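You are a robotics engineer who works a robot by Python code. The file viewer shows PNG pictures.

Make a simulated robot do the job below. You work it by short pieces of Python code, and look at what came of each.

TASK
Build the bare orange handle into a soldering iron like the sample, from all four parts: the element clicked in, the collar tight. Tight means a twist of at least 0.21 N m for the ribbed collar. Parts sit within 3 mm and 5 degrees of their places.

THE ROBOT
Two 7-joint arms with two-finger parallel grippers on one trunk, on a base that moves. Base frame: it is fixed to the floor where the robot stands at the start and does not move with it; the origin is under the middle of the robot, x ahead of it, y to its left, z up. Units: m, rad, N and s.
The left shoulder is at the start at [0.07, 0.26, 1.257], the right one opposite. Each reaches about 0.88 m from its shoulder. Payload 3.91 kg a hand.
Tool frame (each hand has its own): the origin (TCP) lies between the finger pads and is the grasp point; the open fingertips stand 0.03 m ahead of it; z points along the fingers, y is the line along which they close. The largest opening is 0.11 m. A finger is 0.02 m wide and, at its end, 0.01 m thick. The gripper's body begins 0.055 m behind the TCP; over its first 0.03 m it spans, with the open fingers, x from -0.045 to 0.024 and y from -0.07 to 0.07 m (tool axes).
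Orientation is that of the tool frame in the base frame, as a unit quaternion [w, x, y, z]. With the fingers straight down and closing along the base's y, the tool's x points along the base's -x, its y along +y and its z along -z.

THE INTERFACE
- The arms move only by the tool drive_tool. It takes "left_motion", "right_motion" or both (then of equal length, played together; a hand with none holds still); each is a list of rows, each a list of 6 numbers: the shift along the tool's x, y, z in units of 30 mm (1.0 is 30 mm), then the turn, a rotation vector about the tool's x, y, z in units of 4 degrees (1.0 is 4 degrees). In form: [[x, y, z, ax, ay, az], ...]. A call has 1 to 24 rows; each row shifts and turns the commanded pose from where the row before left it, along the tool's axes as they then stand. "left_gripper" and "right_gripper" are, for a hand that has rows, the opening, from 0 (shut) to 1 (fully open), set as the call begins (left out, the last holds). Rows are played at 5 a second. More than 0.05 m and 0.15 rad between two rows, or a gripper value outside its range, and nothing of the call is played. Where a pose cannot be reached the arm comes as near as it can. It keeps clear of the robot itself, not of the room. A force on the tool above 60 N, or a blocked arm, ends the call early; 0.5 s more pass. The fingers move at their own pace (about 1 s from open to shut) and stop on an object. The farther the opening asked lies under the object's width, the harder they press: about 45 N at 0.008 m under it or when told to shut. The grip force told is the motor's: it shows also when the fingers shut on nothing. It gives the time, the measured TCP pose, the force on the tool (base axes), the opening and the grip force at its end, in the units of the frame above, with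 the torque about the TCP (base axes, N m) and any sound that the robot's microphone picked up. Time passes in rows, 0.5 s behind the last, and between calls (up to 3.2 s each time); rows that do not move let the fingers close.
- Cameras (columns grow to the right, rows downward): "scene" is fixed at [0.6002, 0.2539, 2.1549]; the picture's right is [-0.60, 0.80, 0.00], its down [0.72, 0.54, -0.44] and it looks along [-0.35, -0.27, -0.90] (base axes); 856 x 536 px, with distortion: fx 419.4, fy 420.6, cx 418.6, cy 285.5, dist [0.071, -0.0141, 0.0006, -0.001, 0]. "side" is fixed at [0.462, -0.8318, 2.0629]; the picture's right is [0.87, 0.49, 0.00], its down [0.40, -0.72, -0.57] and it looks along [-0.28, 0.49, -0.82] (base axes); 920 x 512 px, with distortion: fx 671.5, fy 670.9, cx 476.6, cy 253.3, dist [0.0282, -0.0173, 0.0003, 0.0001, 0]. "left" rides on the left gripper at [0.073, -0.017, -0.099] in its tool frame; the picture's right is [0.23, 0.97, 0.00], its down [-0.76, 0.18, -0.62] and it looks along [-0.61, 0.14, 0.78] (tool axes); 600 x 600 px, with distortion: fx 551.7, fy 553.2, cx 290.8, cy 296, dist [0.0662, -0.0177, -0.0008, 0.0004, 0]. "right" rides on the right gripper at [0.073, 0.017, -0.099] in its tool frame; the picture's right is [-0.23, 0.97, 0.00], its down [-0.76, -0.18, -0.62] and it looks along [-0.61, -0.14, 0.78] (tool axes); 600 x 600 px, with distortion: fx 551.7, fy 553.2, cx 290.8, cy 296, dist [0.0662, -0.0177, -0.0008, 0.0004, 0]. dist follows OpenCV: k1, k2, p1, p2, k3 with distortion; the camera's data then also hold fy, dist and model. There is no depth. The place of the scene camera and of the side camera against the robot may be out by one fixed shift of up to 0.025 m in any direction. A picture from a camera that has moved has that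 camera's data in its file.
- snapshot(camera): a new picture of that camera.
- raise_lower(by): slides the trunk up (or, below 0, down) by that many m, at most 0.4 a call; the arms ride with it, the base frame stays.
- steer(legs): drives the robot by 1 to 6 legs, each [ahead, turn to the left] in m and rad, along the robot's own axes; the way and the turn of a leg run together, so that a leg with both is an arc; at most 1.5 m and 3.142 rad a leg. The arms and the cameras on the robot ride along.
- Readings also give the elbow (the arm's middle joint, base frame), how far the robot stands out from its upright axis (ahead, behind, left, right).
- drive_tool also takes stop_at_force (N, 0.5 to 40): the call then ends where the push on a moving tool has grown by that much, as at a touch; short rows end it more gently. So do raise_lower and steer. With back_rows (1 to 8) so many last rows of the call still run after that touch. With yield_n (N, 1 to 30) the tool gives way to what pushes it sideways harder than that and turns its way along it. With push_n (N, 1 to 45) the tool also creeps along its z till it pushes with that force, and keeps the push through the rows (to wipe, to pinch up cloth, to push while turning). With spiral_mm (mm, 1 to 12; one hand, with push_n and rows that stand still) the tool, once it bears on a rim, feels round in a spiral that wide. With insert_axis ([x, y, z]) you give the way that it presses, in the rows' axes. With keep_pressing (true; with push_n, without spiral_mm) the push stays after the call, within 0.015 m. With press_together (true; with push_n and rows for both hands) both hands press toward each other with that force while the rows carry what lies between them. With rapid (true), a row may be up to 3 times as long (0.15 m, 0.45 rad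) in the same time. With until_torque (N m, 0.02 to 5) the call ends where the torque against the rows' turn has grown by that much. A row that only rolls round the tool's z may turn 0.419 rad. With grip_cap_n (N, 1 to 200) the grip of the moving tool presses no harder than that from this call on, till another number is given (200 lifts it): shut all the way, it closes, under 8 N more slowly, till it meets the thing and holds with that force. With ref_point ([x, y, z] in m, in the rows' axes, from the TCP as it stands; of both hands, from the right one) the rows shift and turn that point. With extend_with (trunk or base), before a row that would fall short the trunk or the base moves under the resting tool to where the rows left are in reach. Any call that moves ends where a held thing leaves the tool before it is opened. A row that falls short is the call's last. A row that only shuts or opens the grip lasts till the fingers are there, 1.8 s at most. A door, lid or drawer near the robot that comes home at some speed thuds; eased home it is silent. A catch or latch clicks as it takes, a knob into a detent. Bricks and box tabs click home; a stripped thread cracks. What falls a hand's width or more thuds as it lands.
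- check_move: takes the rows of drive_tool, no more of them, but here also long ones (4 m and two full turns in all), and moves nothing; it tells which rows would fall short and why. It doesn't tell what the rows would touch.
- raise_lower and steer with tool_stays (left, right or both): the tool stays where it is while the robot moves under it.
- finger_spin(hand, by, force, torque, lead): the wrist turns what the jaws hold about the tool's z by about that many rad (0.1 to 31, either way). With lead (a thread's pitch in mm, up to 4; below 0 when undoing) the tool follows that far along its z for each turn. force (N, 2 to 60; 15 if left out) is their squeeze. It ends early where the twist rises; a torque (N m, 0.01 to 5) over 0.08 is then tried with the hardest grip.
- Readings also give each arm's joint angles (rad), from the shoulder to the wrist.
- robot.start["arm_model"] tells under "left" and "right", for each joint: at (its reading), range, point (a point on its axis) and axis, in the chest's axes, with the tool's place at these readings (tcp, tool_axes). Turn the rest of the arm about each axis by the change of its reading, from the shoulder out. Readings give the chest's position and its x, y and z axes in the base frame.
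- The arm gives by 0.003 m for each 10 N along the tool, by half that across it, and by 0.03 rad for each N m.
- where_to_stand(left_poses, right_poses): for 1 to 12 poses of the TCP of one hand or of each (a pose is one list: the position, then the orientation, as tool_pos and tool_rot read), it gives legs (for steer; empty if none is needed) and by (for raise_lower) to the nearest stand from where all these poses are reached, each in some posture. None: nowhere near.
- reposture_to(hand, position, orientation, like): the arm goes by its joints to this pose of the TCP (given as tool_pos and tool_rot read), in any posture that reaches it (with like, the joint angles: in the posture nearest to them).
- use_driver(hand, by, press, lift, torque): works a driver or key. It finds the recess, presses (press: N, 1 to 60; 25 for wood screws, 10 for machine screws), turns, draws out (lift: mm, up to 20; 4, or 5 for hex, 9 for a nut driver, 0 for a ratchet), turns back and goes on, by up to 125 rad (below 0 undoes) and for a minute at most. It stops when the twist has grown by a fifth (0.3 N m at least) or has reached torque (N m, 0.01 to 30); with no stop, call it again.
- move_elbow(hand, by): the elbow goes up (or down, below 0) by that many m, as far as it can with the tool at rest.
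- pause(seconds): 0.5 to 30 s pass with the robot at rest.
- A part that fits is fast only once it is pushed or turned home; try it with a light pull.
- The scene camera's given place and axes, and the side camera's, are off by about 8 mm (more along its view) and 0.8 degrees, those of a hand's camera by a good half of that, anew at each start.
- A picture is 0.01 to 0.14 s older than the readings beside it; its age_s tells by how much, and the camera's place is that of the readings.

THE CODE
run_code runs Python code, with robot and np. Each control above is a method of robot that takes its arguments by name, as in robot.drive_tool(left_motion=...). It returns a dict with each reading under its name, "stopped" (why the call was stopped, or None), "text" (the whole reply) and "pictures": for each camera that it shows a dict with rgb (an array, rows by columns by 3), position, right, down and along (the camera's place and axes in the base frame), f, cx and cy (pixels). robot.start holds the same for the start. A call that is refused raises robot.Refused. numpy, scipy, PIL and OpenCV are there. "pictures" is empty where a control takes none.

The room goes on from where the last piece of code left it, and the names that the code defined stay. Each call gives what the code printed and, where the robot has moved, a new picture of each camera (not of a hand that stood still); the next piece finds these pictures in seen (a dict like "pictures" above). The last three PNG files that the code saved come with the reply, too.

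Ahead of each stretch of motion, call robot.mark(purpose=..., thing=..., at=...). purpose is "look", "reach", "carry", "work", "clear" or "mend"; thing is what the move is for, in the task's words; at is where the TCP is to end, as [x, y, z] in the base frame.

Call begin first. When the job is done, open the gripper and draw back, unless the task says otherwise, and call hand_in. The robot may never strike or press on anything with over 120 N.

Request:
begin()

```text
The code runs in /workdir/runs/start0.
time_s: 0.0
left_tool_pos: [0.3633, 0.1361, 1.1957]
left_tool_rot: [0.0, -0.001, 1.0, 0.0]
left_force: [0.4, -0.2, 0.1]
left_torque: [-0.01, 0.0, 0.0]
left_finger_gap: 0.1101
left_grip_force: 0.0
left_joint angles: [2.286, 0.412, -1.658, 2.302, -1.25, 0.616, -2.747]
left_elbow: [0.3439, 0.3837, 1.4903]
right_tool_pos: [0.3488, -0.167, 1.2132]
right_tool_rot: [0.001, 0.0, 1.0, 0.001]
right_force: [0.5, -0.3, 0.4]
right_torque: [-0.01, -0.01, 0.01]
right_finger_gap: 0.11
right_grip_force: 0.1
right_joint angles: [2.318, 0.506, -1.599, 2.358, -1.302, 0.689, -2.772]
right_elbow: [0.3225, -0.4182, 1.494]
trunk travel left (down, up): [-0.767, 0.173]
robot x, y, heading: [-0.0027, -0.0002, 0.001]
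stands out: [0.419, 0.284, 0.449, 0.479]
chest position: [0.0016, 0.0005, 1.2562]
chest axes: [[1.0, 0.0, -0.0001], [0.0, 1.0, 0.0], [0.0001, 0.0, 1.0]]
at 0 s; pictures: scene, right, left, side
```

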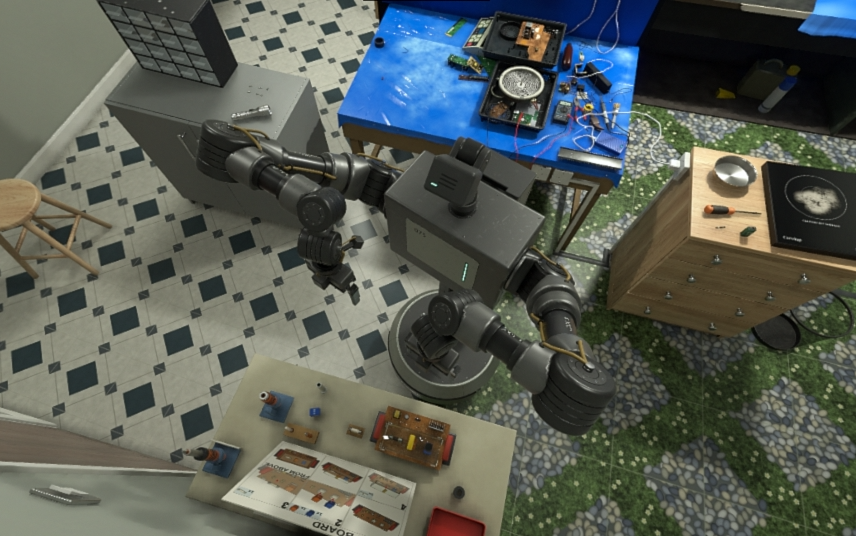

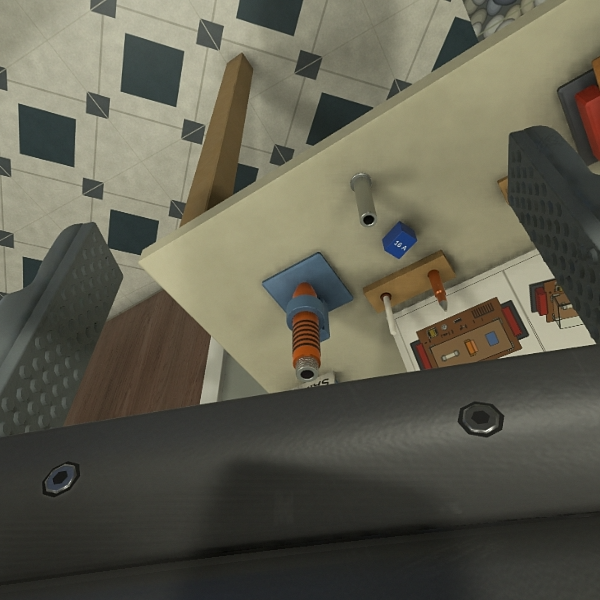

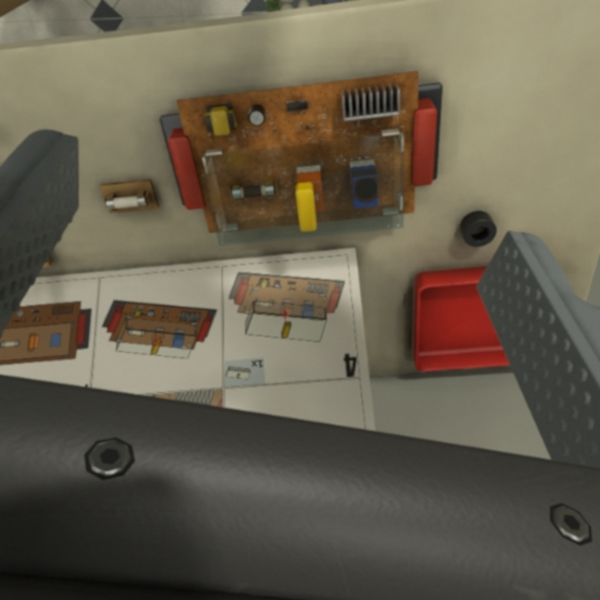

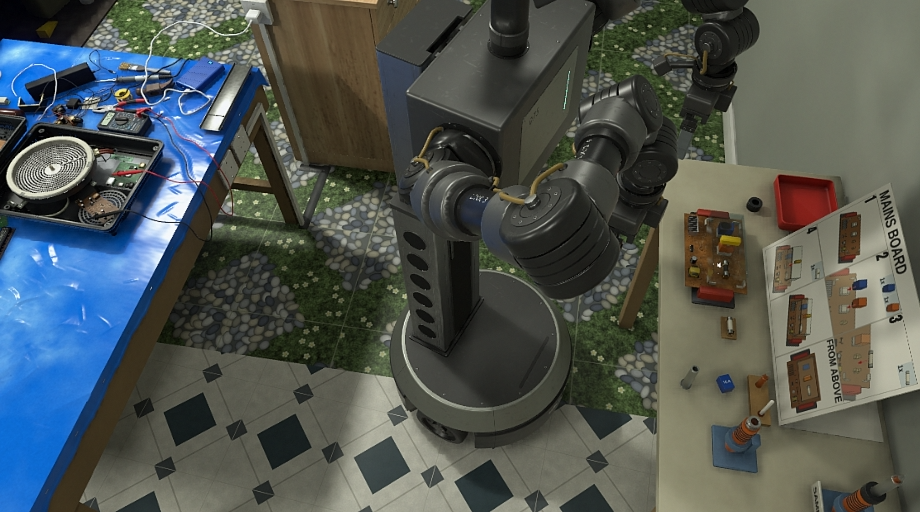

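```python
import cv2, json
from PIL import Image
S=robot.start
print(S.keys())
print(S['arm_model'])
P=S['pictures']
for k,v in P.items():
    print(k,{a:(b if a!='rgb' else b.shape) for a,b in v.items()})
def crop(p,x0,y0,x1,y1,s,name):
    im=Image.fromarray(np.asarray(p['rgb']).astype(np.uint8)).crop((x0,y0,x1,y1)).resize((int((x1-x0)*s),int((y1-y0)*s)),Image.BICUBIC)
    im.save(name)
crop(P['scene'],170,340,350,500,6,'a.png')
crop(P['side'],660,340,920,512,5,'b.png')
crop(P['right'],240,150,480,410,4,'c.png')
```

```text
dict_keys(['stopped', 'text', 'time_s', 'left_tool_pos', 'left_tool_rot', 'left_force', 'left_torque', 'left_finger_gap', 'left_grip_force', 'left_joint angles', 'left_elbow', 'right_tool_pos', 'right_tool_rot', 'right_force', 'right_torque', 'right_finger_gap', 'right_grip_force', 'right_joint angles', 'right_elbow', 'trunk travel left (down, up)', 'robot x, y, heading', 'stands out', 'chest position', 'chest axes', 'pictures', 'arm_model'])
{'left': {'at': [2.28673, 0.4112, -1.65894, 2.30226, -1.25, 0.61558, -2.7468], 'range': [[-1.15192, 2.96706], [-0.40143, 2.56563], [-2.56563, 2.56563], [0.03491, 2.51327], [-1.46608, 1.46608], [-2.00713, 2.00713], [-3.00197, 3.00197]], 'point': [[0.0698, 0.1878, 0.0001], [0.0698, 0.2602, 0.0001], [0.1483, 0.3055, 0.0684], [0.3426, 0.3831, 0.2338], [0.3206, 0.1538, 0.1921], [0.362, 0.1366, 0.1289], [0.362, 0.1365, 0.0739]], 'axis': [[0.0, -1.0, 0.0], [-0.6565, 0.0, 0.7544], [-0.6915, -0.3997, -0.6017], [0.6274, 0.0807, -0.7745], [-0.7538, 0.3126, -0.578], [0.3833, 0.9236, -0.0004], [-0.0006, 0.0007, 1.0]], 'slides': [False, False, False, False, False, False, False], 'tcp': [0.3621, 0.1364, -0.0611], 'tool_axes': [[-1.0, -0.0015, -0.0006], [-0.0015, 1.0, -0.0007], [0.0006, -0.0007, -1.0]]}, 'right': {'at': [2.31762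, 0.50562, -1.59907, 2.35759, -1.30167, 0.68941, -2.77193], 'range': [[-1.15192, 2.96706], [-0.40143, 2.56563], [-2.56563, 2.56563], [0.03491, 2.51327], [-1.46608, 1.46608], [-2.00713, 2.00713], [-3.00197, 3.00197]], 'point': [[0.0698, -0.1878, 0.0001], [0.0698, -0.2601, 0.0001], [0.1427, -0.3151, 0.0676], [0.3244, -0.4163, 0.2345], [0.3025, -0.1848, 0.2072], [0.3486, -0.1669, 0.1474], [0.3487, -0.1667, 0.0924]], 'axis': [[0.0, -1.0, 0.0], [0.6794, 0.0, -0.7338], [0.642, -0.4844, 0.5943], [-0.669, 0.0248, 0.7428], [0.7185, 0.2772, 0.6379], [-0.3612, 0.9325, 0.0016], [0.0017, 0.0023, -1.0]], 'slides': [False, False, False, False, False, False, False], 'tcp': [0.3489, -0.1664, -0.0426], 'tool_axes': [[-1.0, 0.0002, -0.0017], [0.0002, 1.0, 0.0023], [0.0017, 0.0023, -1.0]]}}
scene {'position': array([0.6002, 0.2539, 2.1549]), 'right': array([-0.6004,  0.7997,  0.    ]), 'down': array([ 0.7176,  0.5387, -0.4414]), 'along': array([-0.353 , -0.265 , -0.8973]), 'f': 419.4, 'cx': 418.6, 'cy': 285.5, 'fy': 420.6, 'dist': array([ 0.071 , -0.0141,  0.0006, -0.001 ,  0.    ]), 'model': 'radial', 'age_s': 0.073, 'rgb': (536, 856, 3)}
right {'position': array([ 0.2748, -0.1502,  1.3142]), 'right': array([0.2268, 0.9739, 0.0018]), 'down': array([ 0.7606, -0.1784,  0.6243]), 'along': array([ 0.6084, -0.1402, -0.7812]), 'f': 551.7, 'cx': 290.8, 'cy': 296.0, 'fy': 553.2, 'dist': array([ 0.0662, -0.0177, -0.0008,  0.0004,  0.    ]), 'model': 'radial', 'age_s': 0.035, 'rgb': (600, 600, 3)}
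left {'position': array([0.2903, 0.1174, 1.2925]), 'right': array([-2.314e-01,  9.729e-01, -7.000e-04]), 'down': array([0.7607, 0.1814, 0.6233]), 'along': array([ 0.6065,  0.1437, -0.782 ]), 'f': 551.7, 'cx': 290.8, 'cy': 296.0, 'fy': 553.2, 'dist': array([ 0.0662, -0.0177, -0.0008,  0.0004,  0.    ]), 'model': 'radial', 'age_s': 0.054, 'rgb': (600, 600, 3)}
side {'position': array([ 0.462 , -0.8318,  2.0629]), 'right': array([0.8719, 0.4897, 0.    ]), 'down': array([ 0.4036, -0.7185, -0.5664]), 'along': array([-0.2774,  0.4939, -0.8241]), 'f': 671.5, 'cx': 476.6, 'cy': 253.3, 'fy': 670.9, 'dist': array([ 0.0282, -0.0173,  0.0003,  0.0001,  0.    ]), 'model': 'radial', 'age_s': 0.083, 'rgb': (512, 920, 3)}
at 0 s; pictures: a.png, b.png, c.png
```

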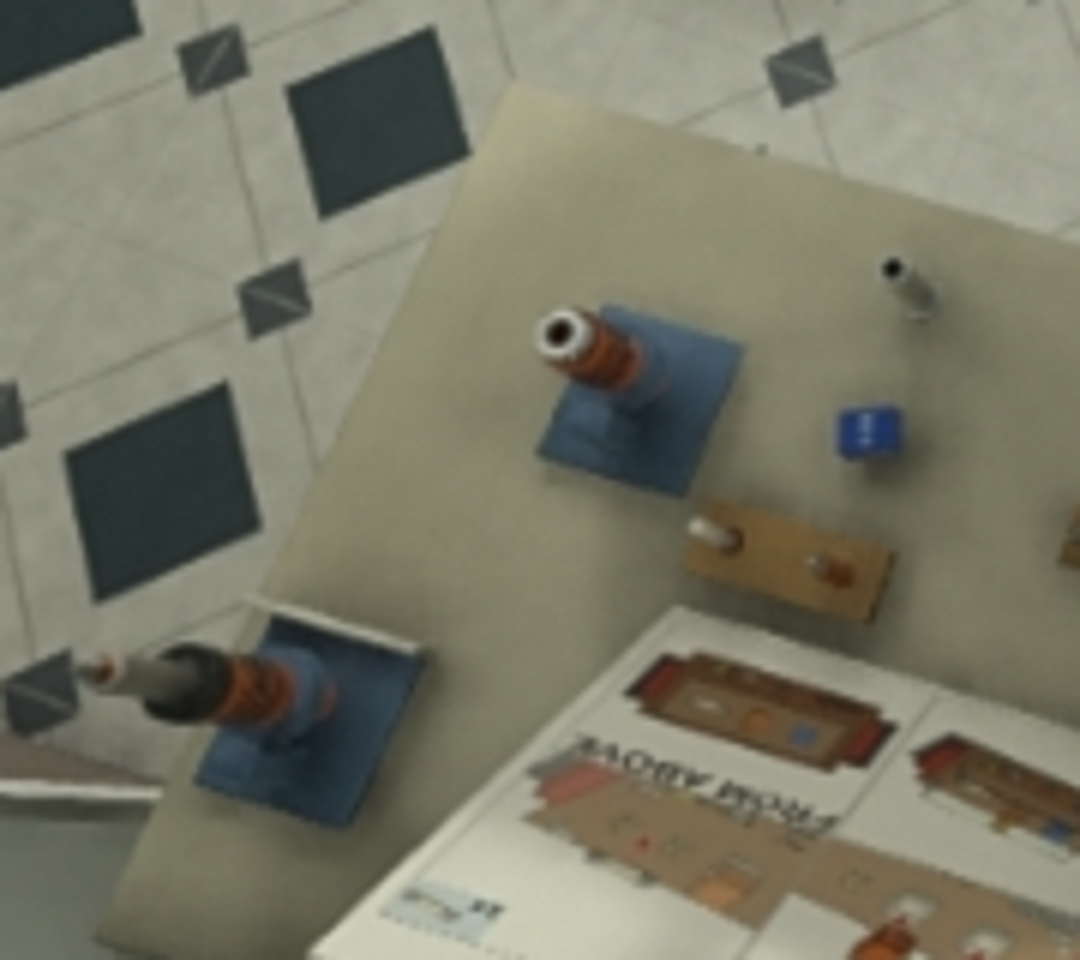

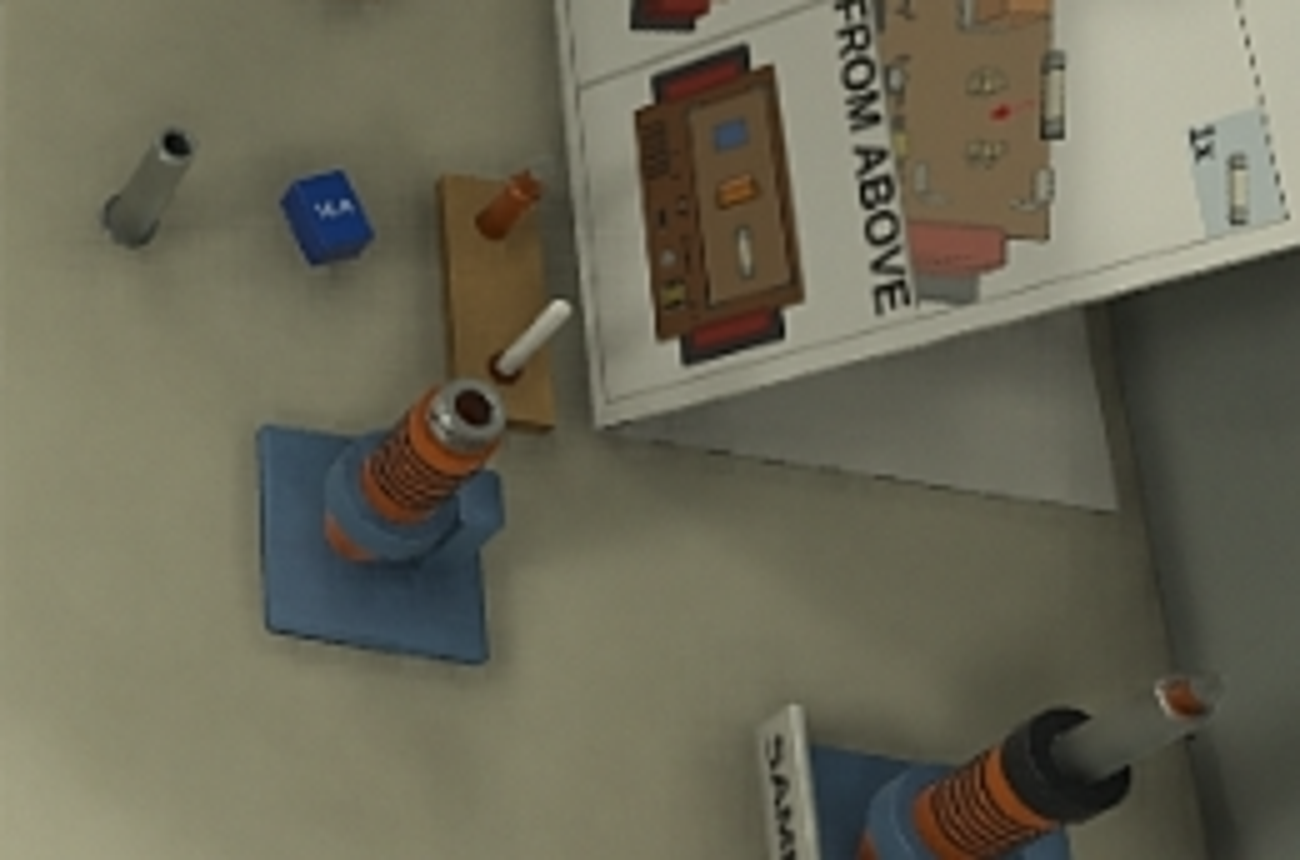

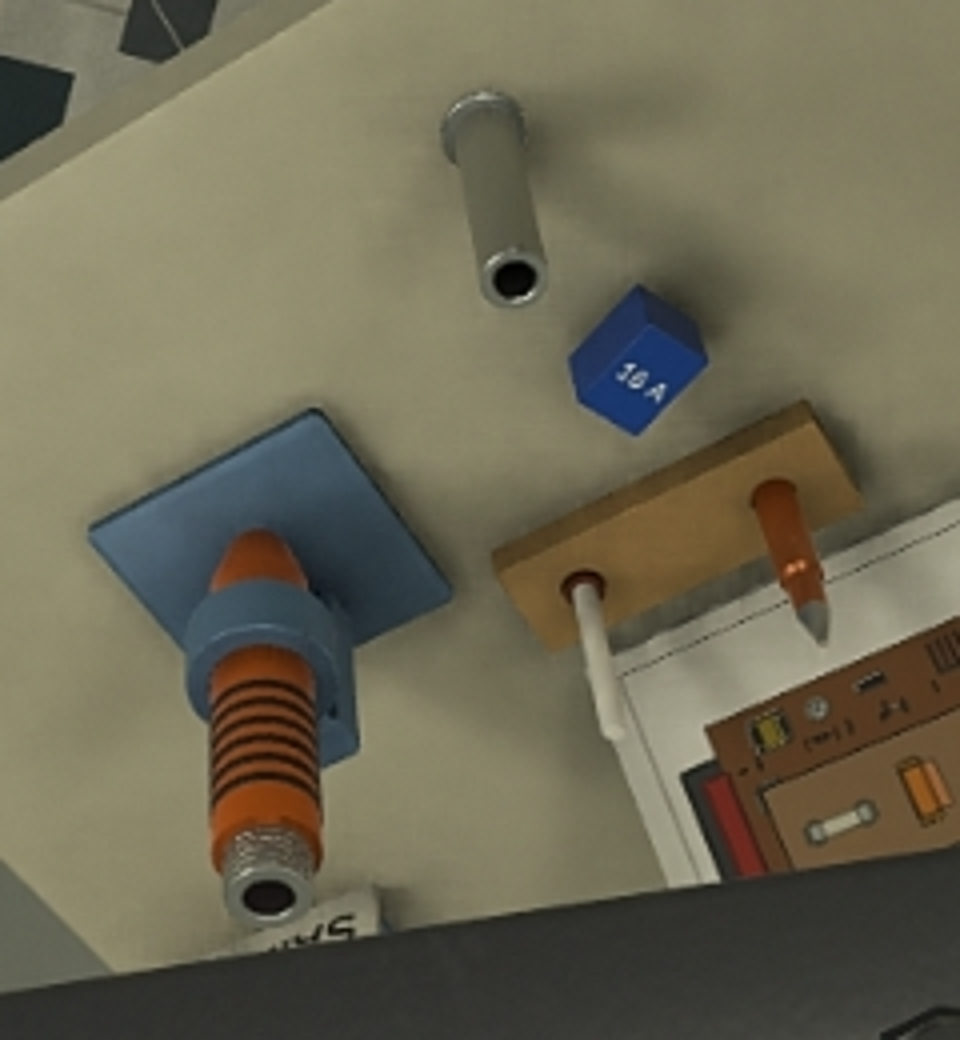

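```python
from scipy.spatial.transform import Rotation as Rot
def ray(p,u,v):
    K=np.array([[p['f'],0,p['cx']],[0,p.get('fy',p['f']),p['cy']],[0,0,1.]])
    x=cv2.undistortPoints(np.array([[[u,v]]],float),K,np.array(p['dist'],float))[0,0]
    d=x[0]*np.array(p['right'])+x[1]*np.array(p['down'])+np.array(p['along'])
    return np.array(p['position'],float),d/np.linalg.norm(d)
def proj(p,X):
    X=np.atleast_2d(X)-np.array(p['position'])
    c=np.stack([X@p['right'],X@p['down'],X@p['along']],1)
    K=np.array([[p['f'],0,p['cx']],[0,p.get('fy',p['f']),p['cy']],[0,0,1.]])
    uv,_=cv2.projectPoints(c,np.zeros(3),np.zeros(3),K,np.array(p['dist'],float))
    return uv[:,0,:].squeeze()
def tri(rays):
    A=np.zeros((3,3));b=np.zeros(3)
    for o,d in rays:
        M=np.eye(3)-np.outer(d,d);A+=M;b+=M@o
    X=np.linalg.solve(A,b)
    return X,[round(float(np.linalg.norm(np.cross(X-o,d))),4) for o,d in rays]
def onz(p,u,v,z):
    o,d=ray(p,u,v);return o+d*(z-o[2])/d[2]
np.set_printoptions(precision=4,suppress=True)
sc=lambda x,y:ray(P['scene'],170+x/6-.5,340+y/6-.5)
sd=lambda x,y:ray(P['side'],660+x/5-.5,340+y/5-.5)
rr=lambda x,y:ray(P['right'],240+x/4-.5,150+y/4-.5)
pts={'handle top':[sc(560,333),sd(472,407),rr(268,897)],
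'sleeve top':[sc(892,268),sd(175,145),rr(513,279)],
'sleeve bot':[sc(920,300),sd(131,220),rr(484,132)],
'elem top':[sc(697,526),sd(562,308),rr(612,732)],
'elem bot':[sc(730,541),sd(505,367),rr(584,588)],
'tip top':[sc(808,563),sd(548,162),rr(824,644)],
'tip bot':[sc(840,575),sd(494,222),rr(773,495)],
'plate c1':[sc(745,346),sd(260,428),rr(316,410)],
'plate c2':[sc(603,305),sd(268,630),rr(90,535)],
'rack c':[sc(893,550),sd(443,178),rr(812,418)],
'sample tip':[sc(75,672),sd(1222,678)],
'relay':[sc(866,432),sd(336,208),rr(640,382)],
}
for k,r in pts.items():
    print(k,*tri(r), tri(r[:2])[0])
print('collar',tri([ray(P['scene'],459,493),ray(P['side'],756,203),ray(P['left'],481,232)]))
print('table corner',tri([sc(513,82),ray(P['right'],138,263)]))
crop(P['left'],430,180,530,280,8,'a.png')
crop(P['side'],725,175,785,235,12,'b.png')
crop(P['scene'],330,380,530,536,5,'c.png')
```

```text
handle top [ 0.6642 -0.2349  0.9479] [0.0119, 0.0066, 0.0124] [ 0.6641 -0.242   0.962 ]
sleeve top [ 0.5476 -0.1527  0.8847] [0.0117, 0.0087, 0.0142] [ 0.5502 -0.1612  0.8973]
sleeve bot [ 0.5479 -0.1524  0.815 ] [0.0117, 0.0094, 0.0147] [ 0.5509 -0.1609  0.8286]
elem top [ 0.6924 -0.1452  0.8817] [0.011, 0.0088, 0.0125] [ 0.6931 -0.1527  0.8945]
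elem bot [ 0.6915 -0.1452  0.8227] [0.0115, 0.0092, 0.0135] [ 0.6925 -0.1532  0.8368]
tip top [ 0.672  -0.0903  0.8842] [0.0107, 0.0086, 0.0135] [ 0.6735 -0.0987  0.8956]
tip bot [ 0.6701 -0.0901  0.8249] [0.0109, 0.0099, 0.0136] [ 0.672  -0.0982  0.8388]
plate c1 [ 0.6199 -0.2094  0.8129] [0.0122, 0.0086, 0.0138] [ 0.6212 -0.2173  0.8277]
plate c2 [ 0.6481 -0.2825  0.8114] [0.0134, 0.0072, 0.0144] [ 0.6483 -0.2901  0.8287]
rack c [ 0.6474 -0.0785  0.8223] [0.0107, 0.0106, 0.0135] [ 0.6495 -0.0867  0.834 ]
sample tip [ 0.8636 -0.262   1.049 ] [0.0039, 0.0039] [ 0.8636 -0.262   1.049 ]
relay [ 0.6133 -0.1229  0.8399] [0.0107, 0.0094, 0.0131] [ 0.6155 -0.1306  0.8527]
collar (array([0.5323, 0.3481, 0.8376]), [0.0103, 0.0141, 0.0139])
table corner (array([ 0.5888, -0.4109,  0.807 ]), [0.0127, 0.0127])
at 0 s; pictures: a.png, b.png, c.png
```

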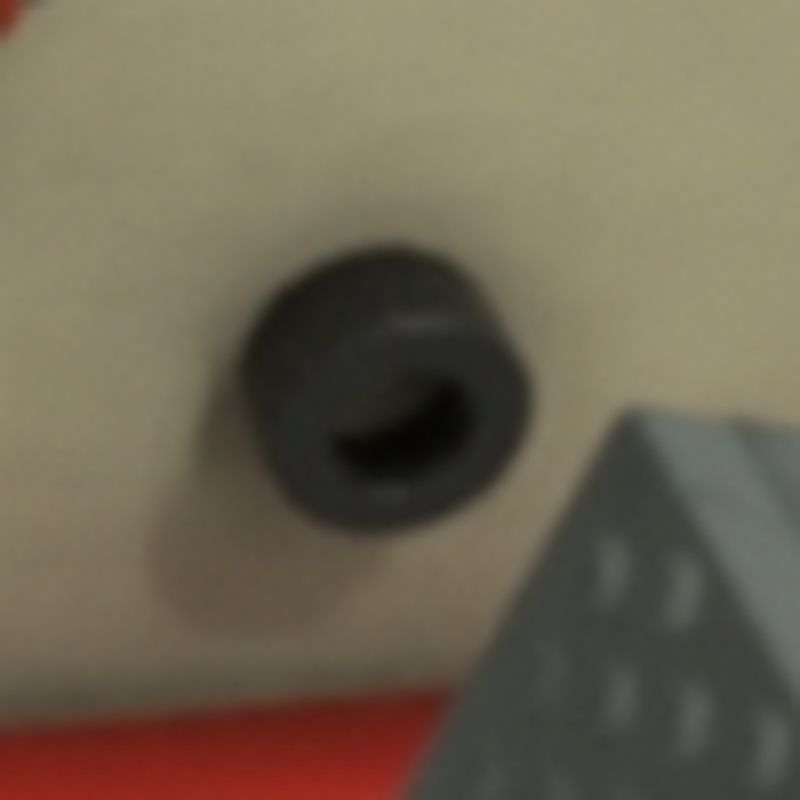

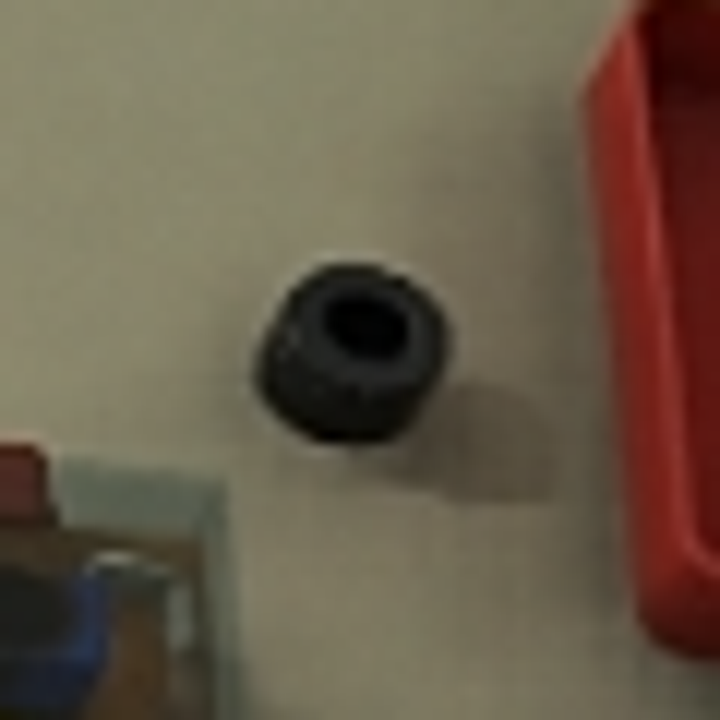

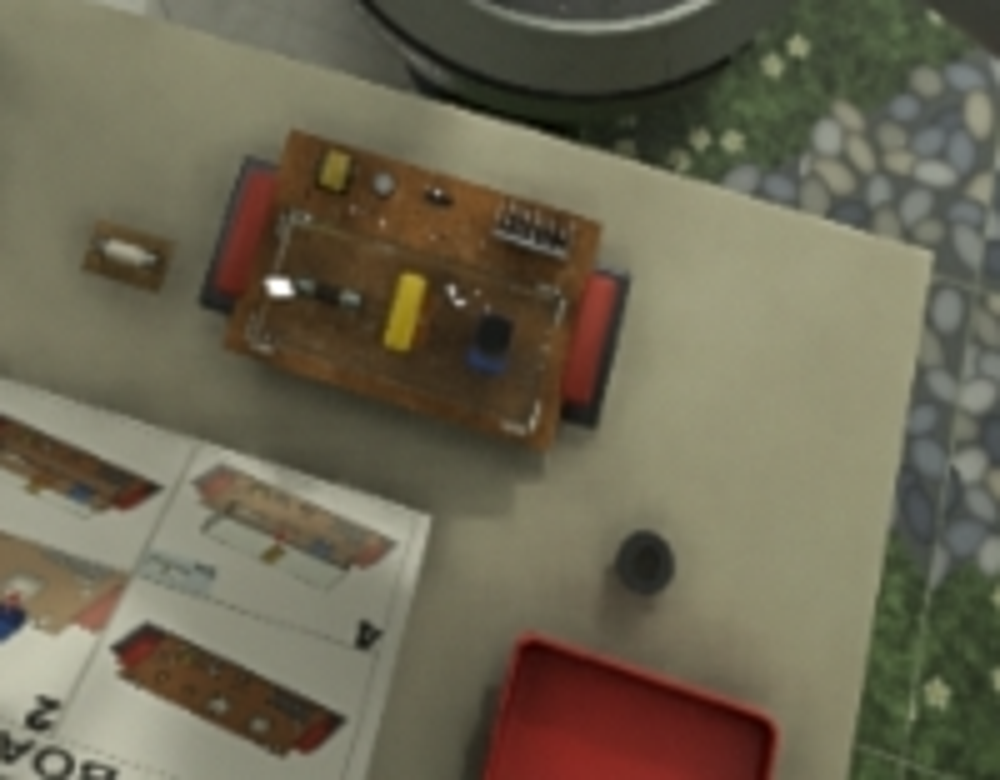

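```python
def Rdown(yaw):
    return Rot.from_euler('z',yaw,degrees=True).as_matrix()@np.diag([-1,1,-1.])
def quat(R):
    q=Rot.from_matrix(R).as_quat();return [float(q[3]),*map(float,q[:3])]
def Rq(q): return Rot.from_quat([q[1],q[2],q[3],q[0]]).as_matrix()
def pose(p,yaw): return [*map(float,p),*quat(Rdown(yaw))]
H=[0.664,-0.23];
rp=[pose([0.692,-0.14,0.87],10),pose([0.67,-0.085,0.87],10),pose([0.547,-0.147,0.87],10),pose([*H,0.97],10),pose([*H,1.12],10)]
def show(r): print({k:v for k,v in r.items() if k not in('pictures',)})
show(robot.where_to_stand(right_poses=rp))
show(robot.where_to_stand(right_poses=rp+[pose([0.53,0.35,0.84],45),pose([0.53,0.35,1.0],45)]))
show(robot.where_to_stand(right_poses=rp,left_poses=[pose([0.53,0.35,0.84],0),pose([*H,0.97],-40),pose([*H,1.1],-40)]))
print('table corners',tri([ray(P['scene'],516,430),ray(P['side'],660,158)]))
print('board corners',tri([sc(677,607),sd(597,428)]),tri([ray(P['scene'],416,483),ray(P['side'],763,249)]),tri([sc(312,950),ray(P['side'],935,385)]))
crop(P['right'],0,0,600,600,2,'a.png')
```

```text
{'stopped': None, 'text': 'legs: [[0.0, 0.464], [0.1677, 0.0], [0.0, -0.464]]\nby: 0.0', 'legs': [[0.0, 0.464], [0.1677, 0.0], [0.0, -0.464]], 'by': 0.0}
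{'stopped': None, 'text': 'legs: [[0.0, 1.107], [0.1677, 0.0], [0.0, -0.845]]\nby: -0.1', 'legs': [[0.0, 1.107], [0.1677, 0.0], [0.0, -0.845]], 'by': -0.1}
{'stopped': None, 'text': 'legs: [[0.0, -0.588], [0.2704, 0.0], [0.0, 0.588]]\nby: 0.0', 'legs': [[0.0, -0.588], [0.2704, 0.0], [0.0, 0.588]], 'by': 0.0}
table corners (array([0.2938, 0.3818, 0.8273]), [0.007, 0.007])
board corners (array([ 0.7304, -0.1551,  0.8279]), [0.0061, 0.0061]) (array([0.5881, 0.2279, 0.8337]), [0.0091, 0.0091]) (array([ 0.8708, -0.1037,  1.0701]), [0.0056, 0.0056])
at 0 s; pictures: scene, side, a.png
```

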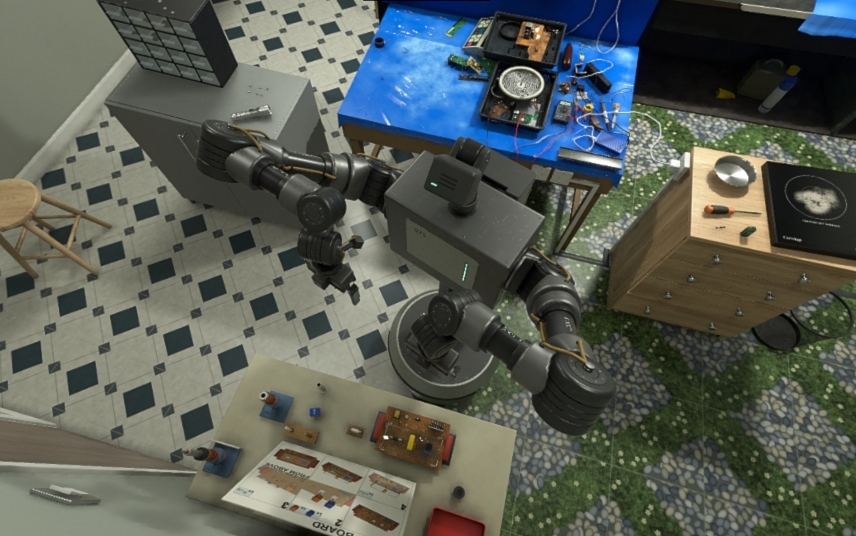

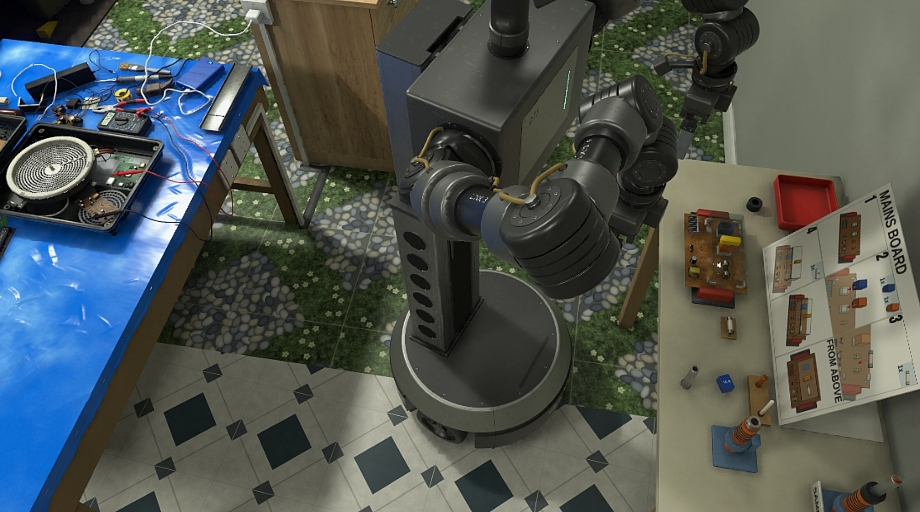

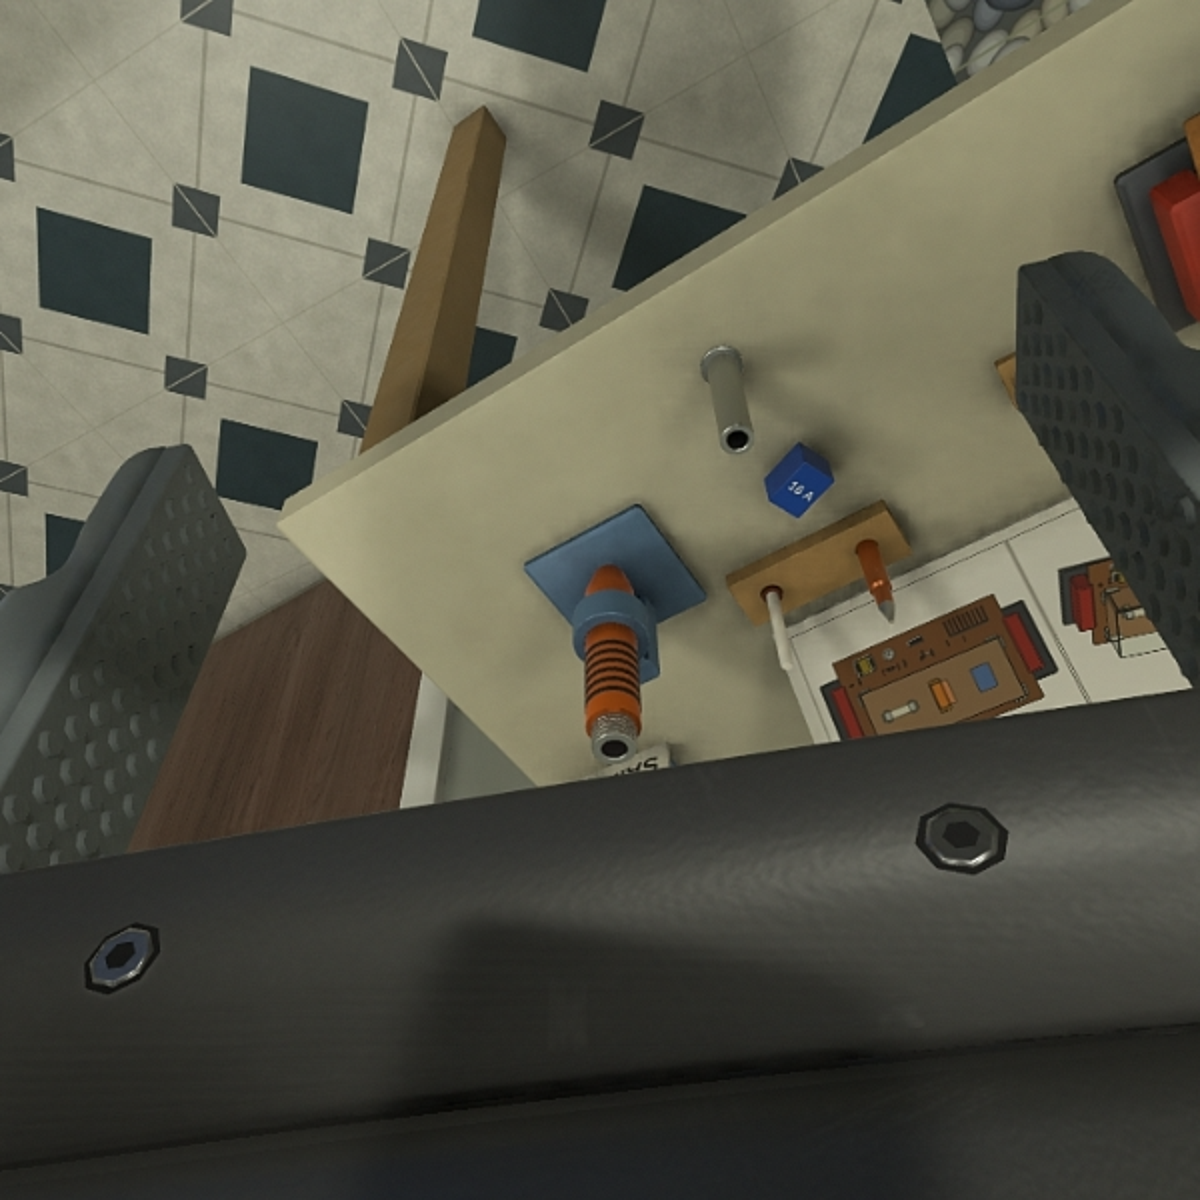

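```python
from scipy.optimize import least_squares
AM=S['arm_model']
def fk(hand,q):
    m=AM[hand];R=np.eye(3);t=np.zeros(3);pts=[]
    for i in range(7):
        a=np.array(m['axis'][i]);a=a/np.linalg.norm(a);p=np.array(m['point'][i])
        pts.append(R@p+t)
        Ri=Rot.from_rotvec(a*(q[i]-m['at'][i])).as_matrix()
        t=R@(p-Ri@p)+t;R=R@Ri
    return R@np.array(m['tcp'])+t,R@np.array(m['tool_axes']).T,np.array(pts)
def ik(hand,p,R,base,q0=None):
    Rb=Rot.from_euler('z',base[2]).as_matrix();c=np.array([base[0],base[1],base[3]])
    pc=Rb.T@(np.array(p)-c);Rc=Rb.T@R
    rg=np.array(AM[hand]['range']);q0=np.array(AM[hand]['at']) if q0 is None else q0
    mid=rg.mean(1);half=(rg[:,1]-rg[:,0])/2
    def f(q):
        t,Rr,_=fk(hand,q)
        return np.r_[(t-pc)*100,Rot.from_matrix(Rr@Rc.T).as_rotvec()*30,0.1*((q-mid)/half)**3]
    s=least_squares(f,q0,bounds=(rg[:,0],rg[:,1]),max_nfev=60)
    return s.x,np.linalg.norm(s.fun[:6])/100,np.min(half-abs(s.x-mid))
def arc(d,a): return (d*np.sinc(a/np.pi),d*(1-np.cos(a))/a if a else 0,a)
for d,a,z in [(0.14,0.6,1.256),(0.16,0.45,1.256),(0.14,0.6,1.16),(0.16,0.75,1.256)]:
    b=(*arc(d,a),z);print('base',np.array(b))
    for n,p,y in [('elem',[0.692,-0.14,0.87],20),('sleeve',[0.547,-0.147,0.87],20),('H',[*H,0.97],20),('Hup',[*H,1.1],20),('collar',[0.53,0.35,0.84],60)]:
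        print('  ',n,*ik('right',p,Rdown(y),b))
for d,a,z in [(0.16,-0.3,1.256),(0.2,-0.2,1.256)]:
    b=(*arc(d,a),z);print('base',np.array(b))
    for h,n,p,y in [('right','elem',[0.692,-0.14,0.87],20),('right','H',[*H,0.97],20),('left','H',[*H,0.97],-40),('left','Hup',[*H,1.1],-40),('left','collar',[0.53,0.35,0.84],0)]:
        print('  ',h,n,*ik(h,p,Rdown(y),b))
```

```text
base [0.1317 0.0408 0.6    1.256 ]
   elem [ 1.4673  1.0511 -1.9446  2.3605 -1.4661 -0.4619 -3.002 ] 0.09788923613530034 4.440892098500626e-16
   sleeve [ 1.223   1.0959 -1.8683  2.5133 -1.4159 -0.569  -3.002 ] 0.033513579267396267 4.440892098500626e-16
   H [ 1.9876  1.1892 -2.3181  2.5133 -1.4661 -0.2486 -3.002 ] 0.11032105804010556 4.440892098500626e-16
   Hup [ 2.593   1.1138 -2.4776  2.5133 -1.4661  0.2464 -3.002 ] 0.12462498270891872 4.440892098500626e-16
   collar [ 1.8362 -0.4014 -2.5656  1.5831 -0.4958  0.1664 -3.002 ] 0.07105677674528124 3.1086244689504383e-15
base [0.1547 0.0354 0.45   1.256 ]
   elem [ 1.8325  0.5965 -2.5656  2.2568 -0.9286 -0.3859 -3.002 ] 0.09018559967207619 4.440892098500626e-16
   sleeve [ 1.2487  0.9307 -1.8176  2.5133 -1.4661 -0.5171 -3.002 ] 0.01570995015796675 4.440892098500626e-16
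   H [ 1.8493  1.0247 -2.1101  2.5133 -1.4661 -0.2115 -3.002 ] 0.0949769335904886 4.440892098500626e-16
   Hup [ 2.3212  1.0056 -2.1331  2.5133 -1.4661  0.2633 -3.002 ] 0.10498043931053769 4.440892098500626e-16
   collar [ 1.8481 -0.4014 -2.4959  1.6116 -0.4276  0.1371 -3.002 ] 0.11202801118643507 0.0
base [0.1317 0.0408 0.6    1.16  ]
   elem [ 1.8619  1.1145 -2.0693  2.4878 -1.4661 -0.1922 -3.002 ] 0.08347865000271691 4.440892098500626e-16
   sleeve [ 1.9789  0.9793 -2.4688  2.5133 -1.1313 -0.1939 -3.002 ] 0.07101832194596232 4.440892098500626e-16
   H [ 2.4464  1.1382 -2.453   2.5133 -1.4661  0.1205 -3.002 ] 0.12068625462794481 4.440892098500626e-16
   Hup [ 2.9369  1.0405 -2.4811  2.5133 -1.4661  0.5608 -3.002 ] 0.13586676514574964 4.440892098500626e-16
   collar [ 2.0719 -0.4014 -2.5656  1.6448 -0.3691  0.3501 -3.002 ] 0.04608736852792122 4.440892098500626e-16
base [0.1454 0.0572 0.75   1.256 ]
   elem [ 1.3908  1.2996 -1.9408  2.4766 -1.4661 -0.5361 -3.002 ] 0.09382882737643193 6.217248937900877e-15
   sleeve [ 1.1505  1.2253 -2.0369  2.5133 -1.2761 -0.7322 -3.002 ] 0.0605855120049422 4.440892098500626e-16
   H [ 2.0852  1.3592 -2.5656  2.5133 -1.4661 -0.3433 -3.002 ] 0.13065288727920055 4.440892098500626e-16
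   Hup [ 2.6199  1.1718 -2.5656  2.5133 -1.4661  0.2963 -3.002 ] 0.16956757372712658 2.220446049250313e-16
   collar [ 1.8133 -0.2544 -2.5656  1.725  -0.5523  0.0608 -3.002 ] 0.046949303586158814 4.440892098500626e-16
base [ 0.1576 -0.0238 -0.3     1.256 ]
   right elem [ 1.9558 -0.4014 -2.5656  1.6185 -0.4111  0.1969 -3.002 ] 0.1292741078706597 0.0
   right H [ 2.2168 -0.3709 -2.5656  1.8367 -0.396   0.2409 -3.002 ] 0.12803123095775124 4.440892098500626e-16
   left H [ 2.093  -0.4014 -2.5656  1.4948 -0.3698  0.5025 -3.002 ] 0.048606732302789925 4.440892098500626e-16
   left Hup [ 2.3427 -0.3685 -2.5656  1.4712 -0.2466  0.7807 -3.002 ] 0.029883876288904286 4.440892098500626e-16
   left collar [ 1.163   1.2036 -1.8473  2.5067 -1.4661 -0.668  -3.002 ] 0.07473049158509604 4.440892098500626e-16
base [ 0.1987 -0.0199 -0.2     1.256 ]
   right elem [ 1.9519 -0.3927 -2.5656  1.7511 -0.5037  0.1049 -3.002 ] 0.09577842004574738 4.440892098500626e-16
   right H [ 2.2056 -0.2423 -2.5656  2.0489 -0.4703  0.0861 -3.002 ] 0.10603271720478313 4.440892098500626e-16
   left H [ 2.1147 -0.4014 -2.4956  1.5598 -0.3064  0.4595 -3.002 ] 0.06056082401944542 0.0
   left Hup [ 2.3732 -0.4014 -2.4804  1.5009 -0.2019  0.7624 -3.002 ] 0.03174247238504769 0.0
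   left collar [ 1.1812  1.099  -1.8892  2.5133 -1.4661 -0.6773 -3.002 ] 0.059920140253440064 4.440892098500626e-16
at 0 s; pictures: none, as the robot has not moved
```

```python
for d,a,z in [(0.12,0.5,1.256),(0.14,0.6,1.256),(0.16,0.45,1.256),(0.12,0.5,1.18)]:
    b=(*arc(d,a),z);print('base',np.array(b))
    for n,p,y in [('elem',[0.692,-0.14,0.87],-50),('sleeve',[0.547,-0.147,0.87],-50),('sleeveup',[0.547,-0.147,1.08],-50),('H',[*H,0.97],-50),('Hup',[*H,1.1],-50),('collar',[0.53,0.35,0.84],-20)]:
        q,e,m=ik('right',p,Rdown(y),b);print('  ',n,q,round(e,4),round(m,2))
for d,a,z in [(0.16,-0.3,1.256),(0.2,-0.2,1.256)]:
    b=(*arc(d,a),z);print('base',np.array(b))
    for h,n,p,y in [('right','elem',[0.692,-0.14,0.87],-60),('right','H',[*H,0.97],-60),('left','H',[*H,0.97],40),('left','Hup',[*H,1.1],40),('left','collar',[0.53,0.35,0.84],40)]:
        q,e,m=ik(h,p,Rdown(y),b);print('  ',h,n,q,round(e,4),round(m,2))
```

```text
base [0.1151 0.0294 0.5    1.256 ]
   elem [ 1.5424  1.0615 -2.0036  1.9083 -1.14   -0.1599 -2.525 ] 0.0 0.33
   sleeve [ 1.4753  1.0763 -2.0777  2.41   -1.1836 -0.4604 -2.0861] 0.0 0.1
   sleeveup [ 2.5923  0.9704 -2.5656  2.5133 -1.1105  0.3022 -2.0116] 0.0345 0.0
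   H [ 1.934   1.3699 -2.0861  2.1371 -1.3987 -0.0248 -2.5931] 0.0 0.07
   Hup [ 2.6881  1.2202 -2.5656  2.1787 -1.4661  0.3115 -2.5413] 0.0059 0.0
   collar [ 1.4661 -0.3434 -2.1069  0.9604 -1.0967  0.1946 -2.4855] 0.0 0.06
base [0.1317 0.0408 0.6    1.256 ]
   elem [ 1.4345  1.278  -1.8874  2.0416 -1.1837 -0.233  -2.5157] 0.0 0.28
   sleeve [ 1.465   1.242  -2.1695  2.5133 -1.1414 -0.5705 -2.0856] 0.0 0.0
   sleeveup [ 2.7349  1.2443 -2.5656  2.5133 -1.3885  0.4118 -2.1108] 0.0681 0.0
   H [ 2.4269  1.5508 -2.5656  2.2244 -1.4661 -0.0688 -2.5774] 0.0174 0.0
   Hup [ 2.676   1.2445 -2.5656  2.3321 -1.4661  0.2752 -2.3056] 0.0745 0.0
   collar [ 1.489  -0.1695 -2.0597  1.2466 -1.0939  0.0691 -2.3104] 0.0 0.23
base [0.1547 0.0354 0.45   1.256 ]
   elem [ 1.5394  1.021  -2.0162  2.0195 -1.1461 -0.2135 -2.4338] 0.0 0.32
   sleeve [ 1.4957  0.9554 -2.1766  2.4967 -1.1652 -0.5468 -1.9501] 0.0 0.02
   sleeveup [ 2.5621  0.8771 -2.5656  2.5133 -1.018   0.3306 -1.9898] 0.0582 0.0
   H [ 1.9441  1.3391 -2.1103  2.26   -1.3821 -0.0459 -2.4961] 0.0 0.08
   Hup [ 2.687   1.2234 -2.5099  2.309  -1.4661  0.3296 -2.4526] 0.0 0.0
   collar [ 1.4235 -0.4014 -2.0114  0.9911 -1.1753  0.09   -2.4726] 0.0 0.0
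base [0.1151 0.0294 0.5    1.18  ]
   elem [ 1.8327  1.0774 -2.1264  2.0237 -1.2264 -0.0278 -2.4328] 0.0 0.24
   sleeve [ 2.0456  0.9641 -2.5656  2.5133 -0.9825 -0.272  -2.014 ] 0.0102 0.0
   sleeveup [ 2.8866  0.9176 -2.5656  2.5133 -1.1377  0.5759 -1.9988] 0.0221 0.0
   H [ 2.46    1.314  -2.4303  2.1855 -1.4661  0.1696 -2.5509] 0.0 0.0
   Hup [ 2.8149  1.0766 -2.5656  2.1393 -1.4661  0.4897 -2.5222] 0.0278 0.0
   collar [ 1.6622 -0.3124 -2.0922  1.1466 -1.0942  0.2979 -2.3548] 0.0 0.09
base [ 0.1576 -0.0238 -0.3     1.256 ]
   right elem [ 1.5645 -0.2628 -2.1484  1.0507 -1.0548  0.2688 -2.5787] 0.0 0.14
   right H [ 1.8325  0.0123 -2.1319  1.4901 -1.033   0.3039 -2.4789] 0.0 0.41
   left H [ 1.7916 -0.229  -2.1071  1.2168 -1.0808  0.3983 -2.2273] 0.0 0.17
   left Hup [ 2.0903 -0.2292 -2.1328  1.2724 -1.0452  0.6768 -2.1756] 0.0 0.17
   left collar [ 1.7682  1.3959 -2.5656  2.2745 -0.9008 -0.4578 -3.002 ] 0.0064 0.0
base [ 0.1987 -0.0199 -0.2     1.256 ]
   right elem [ 1.5891 -0.0387 -2.0854  1.4456 -1.0608  0.0799 -2.3649] 0.0 0.36
   right H [ 1.8504  0.2153 -2.1013  1.8094 -1.055   0.1599 -2.303 ] 0.0 0.41
   left H [ 1.7923 -0.3722 -2.0638  1.196  -1.098   0.3956 -2.2022] 0.0 0.03
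   left Hup [ 2.1153 -0.3605 -2.0704  1.261  -1.0332  0.6888 -2.1322] 0.0 0.04
   left collar [ 1.0082  1.3745 -1.6718  2.331  -1.1353 -0.5151 -2.9683] 0.0 0.03
at 0 s; pictures: none, as the robot has not moved
```

```python
import time
t0=time.time()
for d,a,z in [(0.16,-0.2,1.256),(0.18,-0.3,1.256),(0.22,-0.3,1.256),(0.22,-0.36,1.256),(0.25,-0.33,1.256),(0.22,-0.3,1.31)]:
    b=(*arc(d,a),z);print('base',d,a,np.array(b))
    for h,n,p,y in [('right','elem',[0.692,-0.14,0.87],-70),('right','tip',[0.67,-0.085,0.87],-70),('right','tipup',[0.67,-0.085,1.05],-70),('right','Hup',[*H,1.1],-70),('left','H',[*H,0.97],70),('left','Hup',[*H,1.1],70),('left','collar',[0.53,0.35,0.84],90),('left','collarup',[0.53,0.35,1.0],90)]:
        q,e,m=ik(h,p,Rdown(y),b);print('  ',h,n,q,round(e,4),round(m,2))
b=(0,0,0,1.256)
for h,n,p,y in [('right','elem',[0.692,-0.14,0.87],-70),('right','tip',[0.67,-0.085,0.87],-70),('right','tipup',[0.67,-0.085,1.05],-70),('right','Hup',[*H,1.1],-70),('left','collar',[0.53,0.35,0.84],70),('left','collarup',[0.53,0.35,1.0],70)]:
    q,e,m=ik(h,p,Rdown(y),b);print('  ',h,n,q,round(e,4),round(m,2))
print(time.time()-t0)
```

```text
base 0.16 -0.2 [ 0.1589 -0.0159 -0.2     1.256 ]
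   right elem [ 1.572  -0.0821 -2.0945  1.2388 -1.0713  0.1651 -2.328 ] 0.0 0.32
   right tip [ 1.559  -0.1792 -2.0633  1.2492 -1.0985  0.1384 -2.226 ] 0.0 0.22
   right tipup [ 1.9967 -0.1527 -2.0582  1.4623 -1.0594  0.4761 -2.0562] 0.0 0.25
   right Hup [ 2.1276  0.173  -2.1321  1.6688 -1.0658  0.5024 -2.2224] 0.0 0.4
   left H [ 1.7173 -0.4014 -2.0329  0.933  -1.2193  0.4128 -1.9139] 0.0 0.0
   left Hup [ 2.0252 -0.4014 -2.0689  1.0004 -1.2055  0.7119 -1.8621] 0.0002 0.0
   left collar [ 1.1544  1.3162 -1.7578  2.2324 -1.1448 -0.4344 -2.1106] 0.0 0.28
   left collarup [ 2.4221  1.3061 -2.5656  2.5133 -1.3158 -0.0073 -1.8398] 0.0023 0.0
base 0.18 -0.3 [ 0.1773 -0.0268 -0.3     1.256 ]
   right elem [ 1.5575 -0.2207 -2.0852  1.162  -1.0904  0.1839 -2.3595] 0.0 0.18
   right tip [ 1.5395 -0.3158 -2.0486  1.1648 -1.1251  0.1516 -2.2685] 0.0 0.09
   right tipup [ 2.0013 -0.2835 -2.0269  1.3946 -1.0612  0.5042 -2.0774] 0.0 0.12
   right Hup [ 2.1236  0.047  -2.0964  1.6242 -1.0462  0.5262 -2.2208] 0.0 0.42
   left H [ 1.7867 -0.2098 -2.0544  1.3008 -1.1091  0.3404 -1.6519] 0.0 0.19
   left Hup [ 2.0906 -0.2058 -2.0679  1.3535 -1.0749  0.6229 -1.6025] 0.0 0.2
   left collar [ 0.5399  1.5118 -1.2468  2.304  -1.0386 -0.4906 -2.1956] 0.0 0.21
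   left collarup [ 2.4428  1.4778 -2.5656  2.5133 -1.4661 -0.0087 -1.8465] 0.0419 0.0
base 0.22 -0.3 [ 0.2167 -0.0328 -0.3     1.256 ]
   right elem [ 1.5661 -0.1719 -2.0526  1.3717 -1.0971  0.0873 -2.225 ] 0.0 0.23
   right tip [ 1.5466 -0.2793 -2.0215  1.3635 -1.1307  0.0659 -2.1279] 0.0 0.12
   right tipup [ 2.0192 -0.2469 -1.9674  1.5751 -1.0553  0.4319 -1.943 ] 0.0 0.15
   right Hup [ 2.1428  0.0976 -2.0411  1.8025 -1.0449  0.4643 -2.0978] 0.0 0.42
   left H [ 1.8033 -0.199  -2.0188  1.4649 -1.1002  0.2772 -1.5123] 0.0 0.2
   left Hup [ 2.1139 -0.1827 -2.0004  1.5137 -1.062   0.5619 -1.4651] 0.0 0.22
   left collar [ 0.1334  1.5737 -0.9899  2.3773 -0.8955 -0.5744 -2.2435] 0.0 0.14
   left collarup [ 2.3784  1.5174 -2.5656  2.5133 -1.4661 -0.0344 -1.8718] 0.0709 0.0
base 0.22 -0.36 [ 0.2153 -0.0392 -0.36    1.256 ]
   right elem [ 1.5523 -0.266  -2.0486  1.2636 -1.1121  0.1212 -2.2885] 0.0 0.14
   right tip [ 1.5294 -0.3685 -2.0139  1.2535 -1.1504  0.0931 -2.2002] 0.0 0.03
   right tipup [ 2.0193 -0.3343 -1.9618  1.4798 -1.0606  0.4681 -1.999 ] 0.0 0.07
   right Hup [ 2.137   0.0081 -2.0326  1.7207 -1.0365  0.4949 -2.1365] 0.0 0.41
   left H [ 1.8135 -0.1077 -2.0283  1.5686 -1.0871  0.2425 -1.4509] 0.0 0.29
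   left Hup [ 2.1186 -0.0908 -2.0054  1.6134 -1.0587  0.525  -1.4101] 0.0 0.31
   left collar [ 0.0535  1.6776 -1.1062  2.3683 -0.6276 -0.5747 -2.351 ] 0.0 0.15
   left collarup [-0.3826  2.3996 -1.0326  2.5133 -0.001  -0.1325 -2.3941] 0.0324 0.0
base 0.25 -0.33 [ 0.2455 -0.0409 -0.33    1.256 ]
   right elem [ 1.564  -0.1953 -2.0368  1.4586 -1.1078  0.0437 -2.155 ] 0.0 0.21
   right tip [ 1.5415 -0.3086 -2.006   1.4416 -1.1442  0.0257 -2.0588] 0.0 0.09
   right tipup [ 2.0314 -0.2731 -1.9248  1.6509 -1.052   0.4038 -1.8698] 0.0 0.13
   right Hup [ 2.1518  0.0825 -1.9971  1.8871 -1.0382  0.4393 -2.0226] 0.0 0.43
   left H [ 1.8182 -0.1588 -2.0029  1.622  -1.0879  0.2209 -1.3793] 0.0 0.24
   left Hup [ 2.1311 -0.1319 -1.9597  1.6676 -1.0494  0.5089 -1.3356] 0.0 0.27
   left collar [ 0.0451  1.67   -1.1564  2.4109 -0.5838 -0.6411 -2.3909] 0.0 0.1
   left collarup [-0.357   2.3714 -1.0787  2.5133 -0.0004 -0.1225 -2.4656] 0.0468 0.0
base 0.22 -0.3 [ 0.2167 -0.0328 -0.3     1.31  ]
   right elem [ 1.4248 -0.1834 -2.0474  1.239  -1.1001  0.0051 -2.3322] 0.0 0.22
   right tip [ 1.3949 -0.2865 -2.0176  1.2262 -1.1424 -0.0292 -2.2462] 0.0 0.11
   right tipup [ 1.8838 -0.2591 -1.9866  1.5479 -1.0785  0.3133 -1.9694] 0.0 0.14
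   right Hup [ 2.021   0.0915 -2.0515  1.8058 -1.0471  0.3393 -2.0958] 0.0 0.42
   left H [ 1.6643 -0.2067 -2.0237  1.3912 -1.12    0.1719 -1.5744] 0.0 0.19
   left Hup [ 1.989  -0.188  -2.0057  1.5149 -1.0751  0.4377 -1.4682] 0.0 0.21
   left collar [ 0.1748  1.4716 -1.1451  2.2304 -0.7633 -0.6185 -2.3846] 0.0 0.28
   left collarup [-0.692   2.3132 -0.7241  2.5133 -0.0026 -0.3659 -2.3096] 0.0175 0.0
   right elem [ 1.4563 -0.1749 -2.5656  0.3859 -0.9247  0.8004 -2.5845] 0.0028 0.0
   right tip [ 1.5176 -0.2182 -2.5534  0.5714 -0.8555  0.7281 -2.3905] 0.0 0.01
   right tipup [ 1.8978 -0.1552 -2.4559  0.8451 -0.9988  0.8402 -2.3853] 0.0 0.11
   right Hup [ 2.0357  0.1491 -2.4387  1.0662 -1.0687  0.7714 -2.5788] 0.0 0.13
   left collar [ 1.5246  0.6929 -2.0782  1.5352 -1.0332 -0.0171 -2.6439] 0.0 0.36
   left collarup [ 1.9508  0.7162 -2.2038  1.7467 -1.1529  0.2156 -2.5054] 0.0 0.31
2.70603084564209
at 0 s; pictures: none, as the robot has not moved
```

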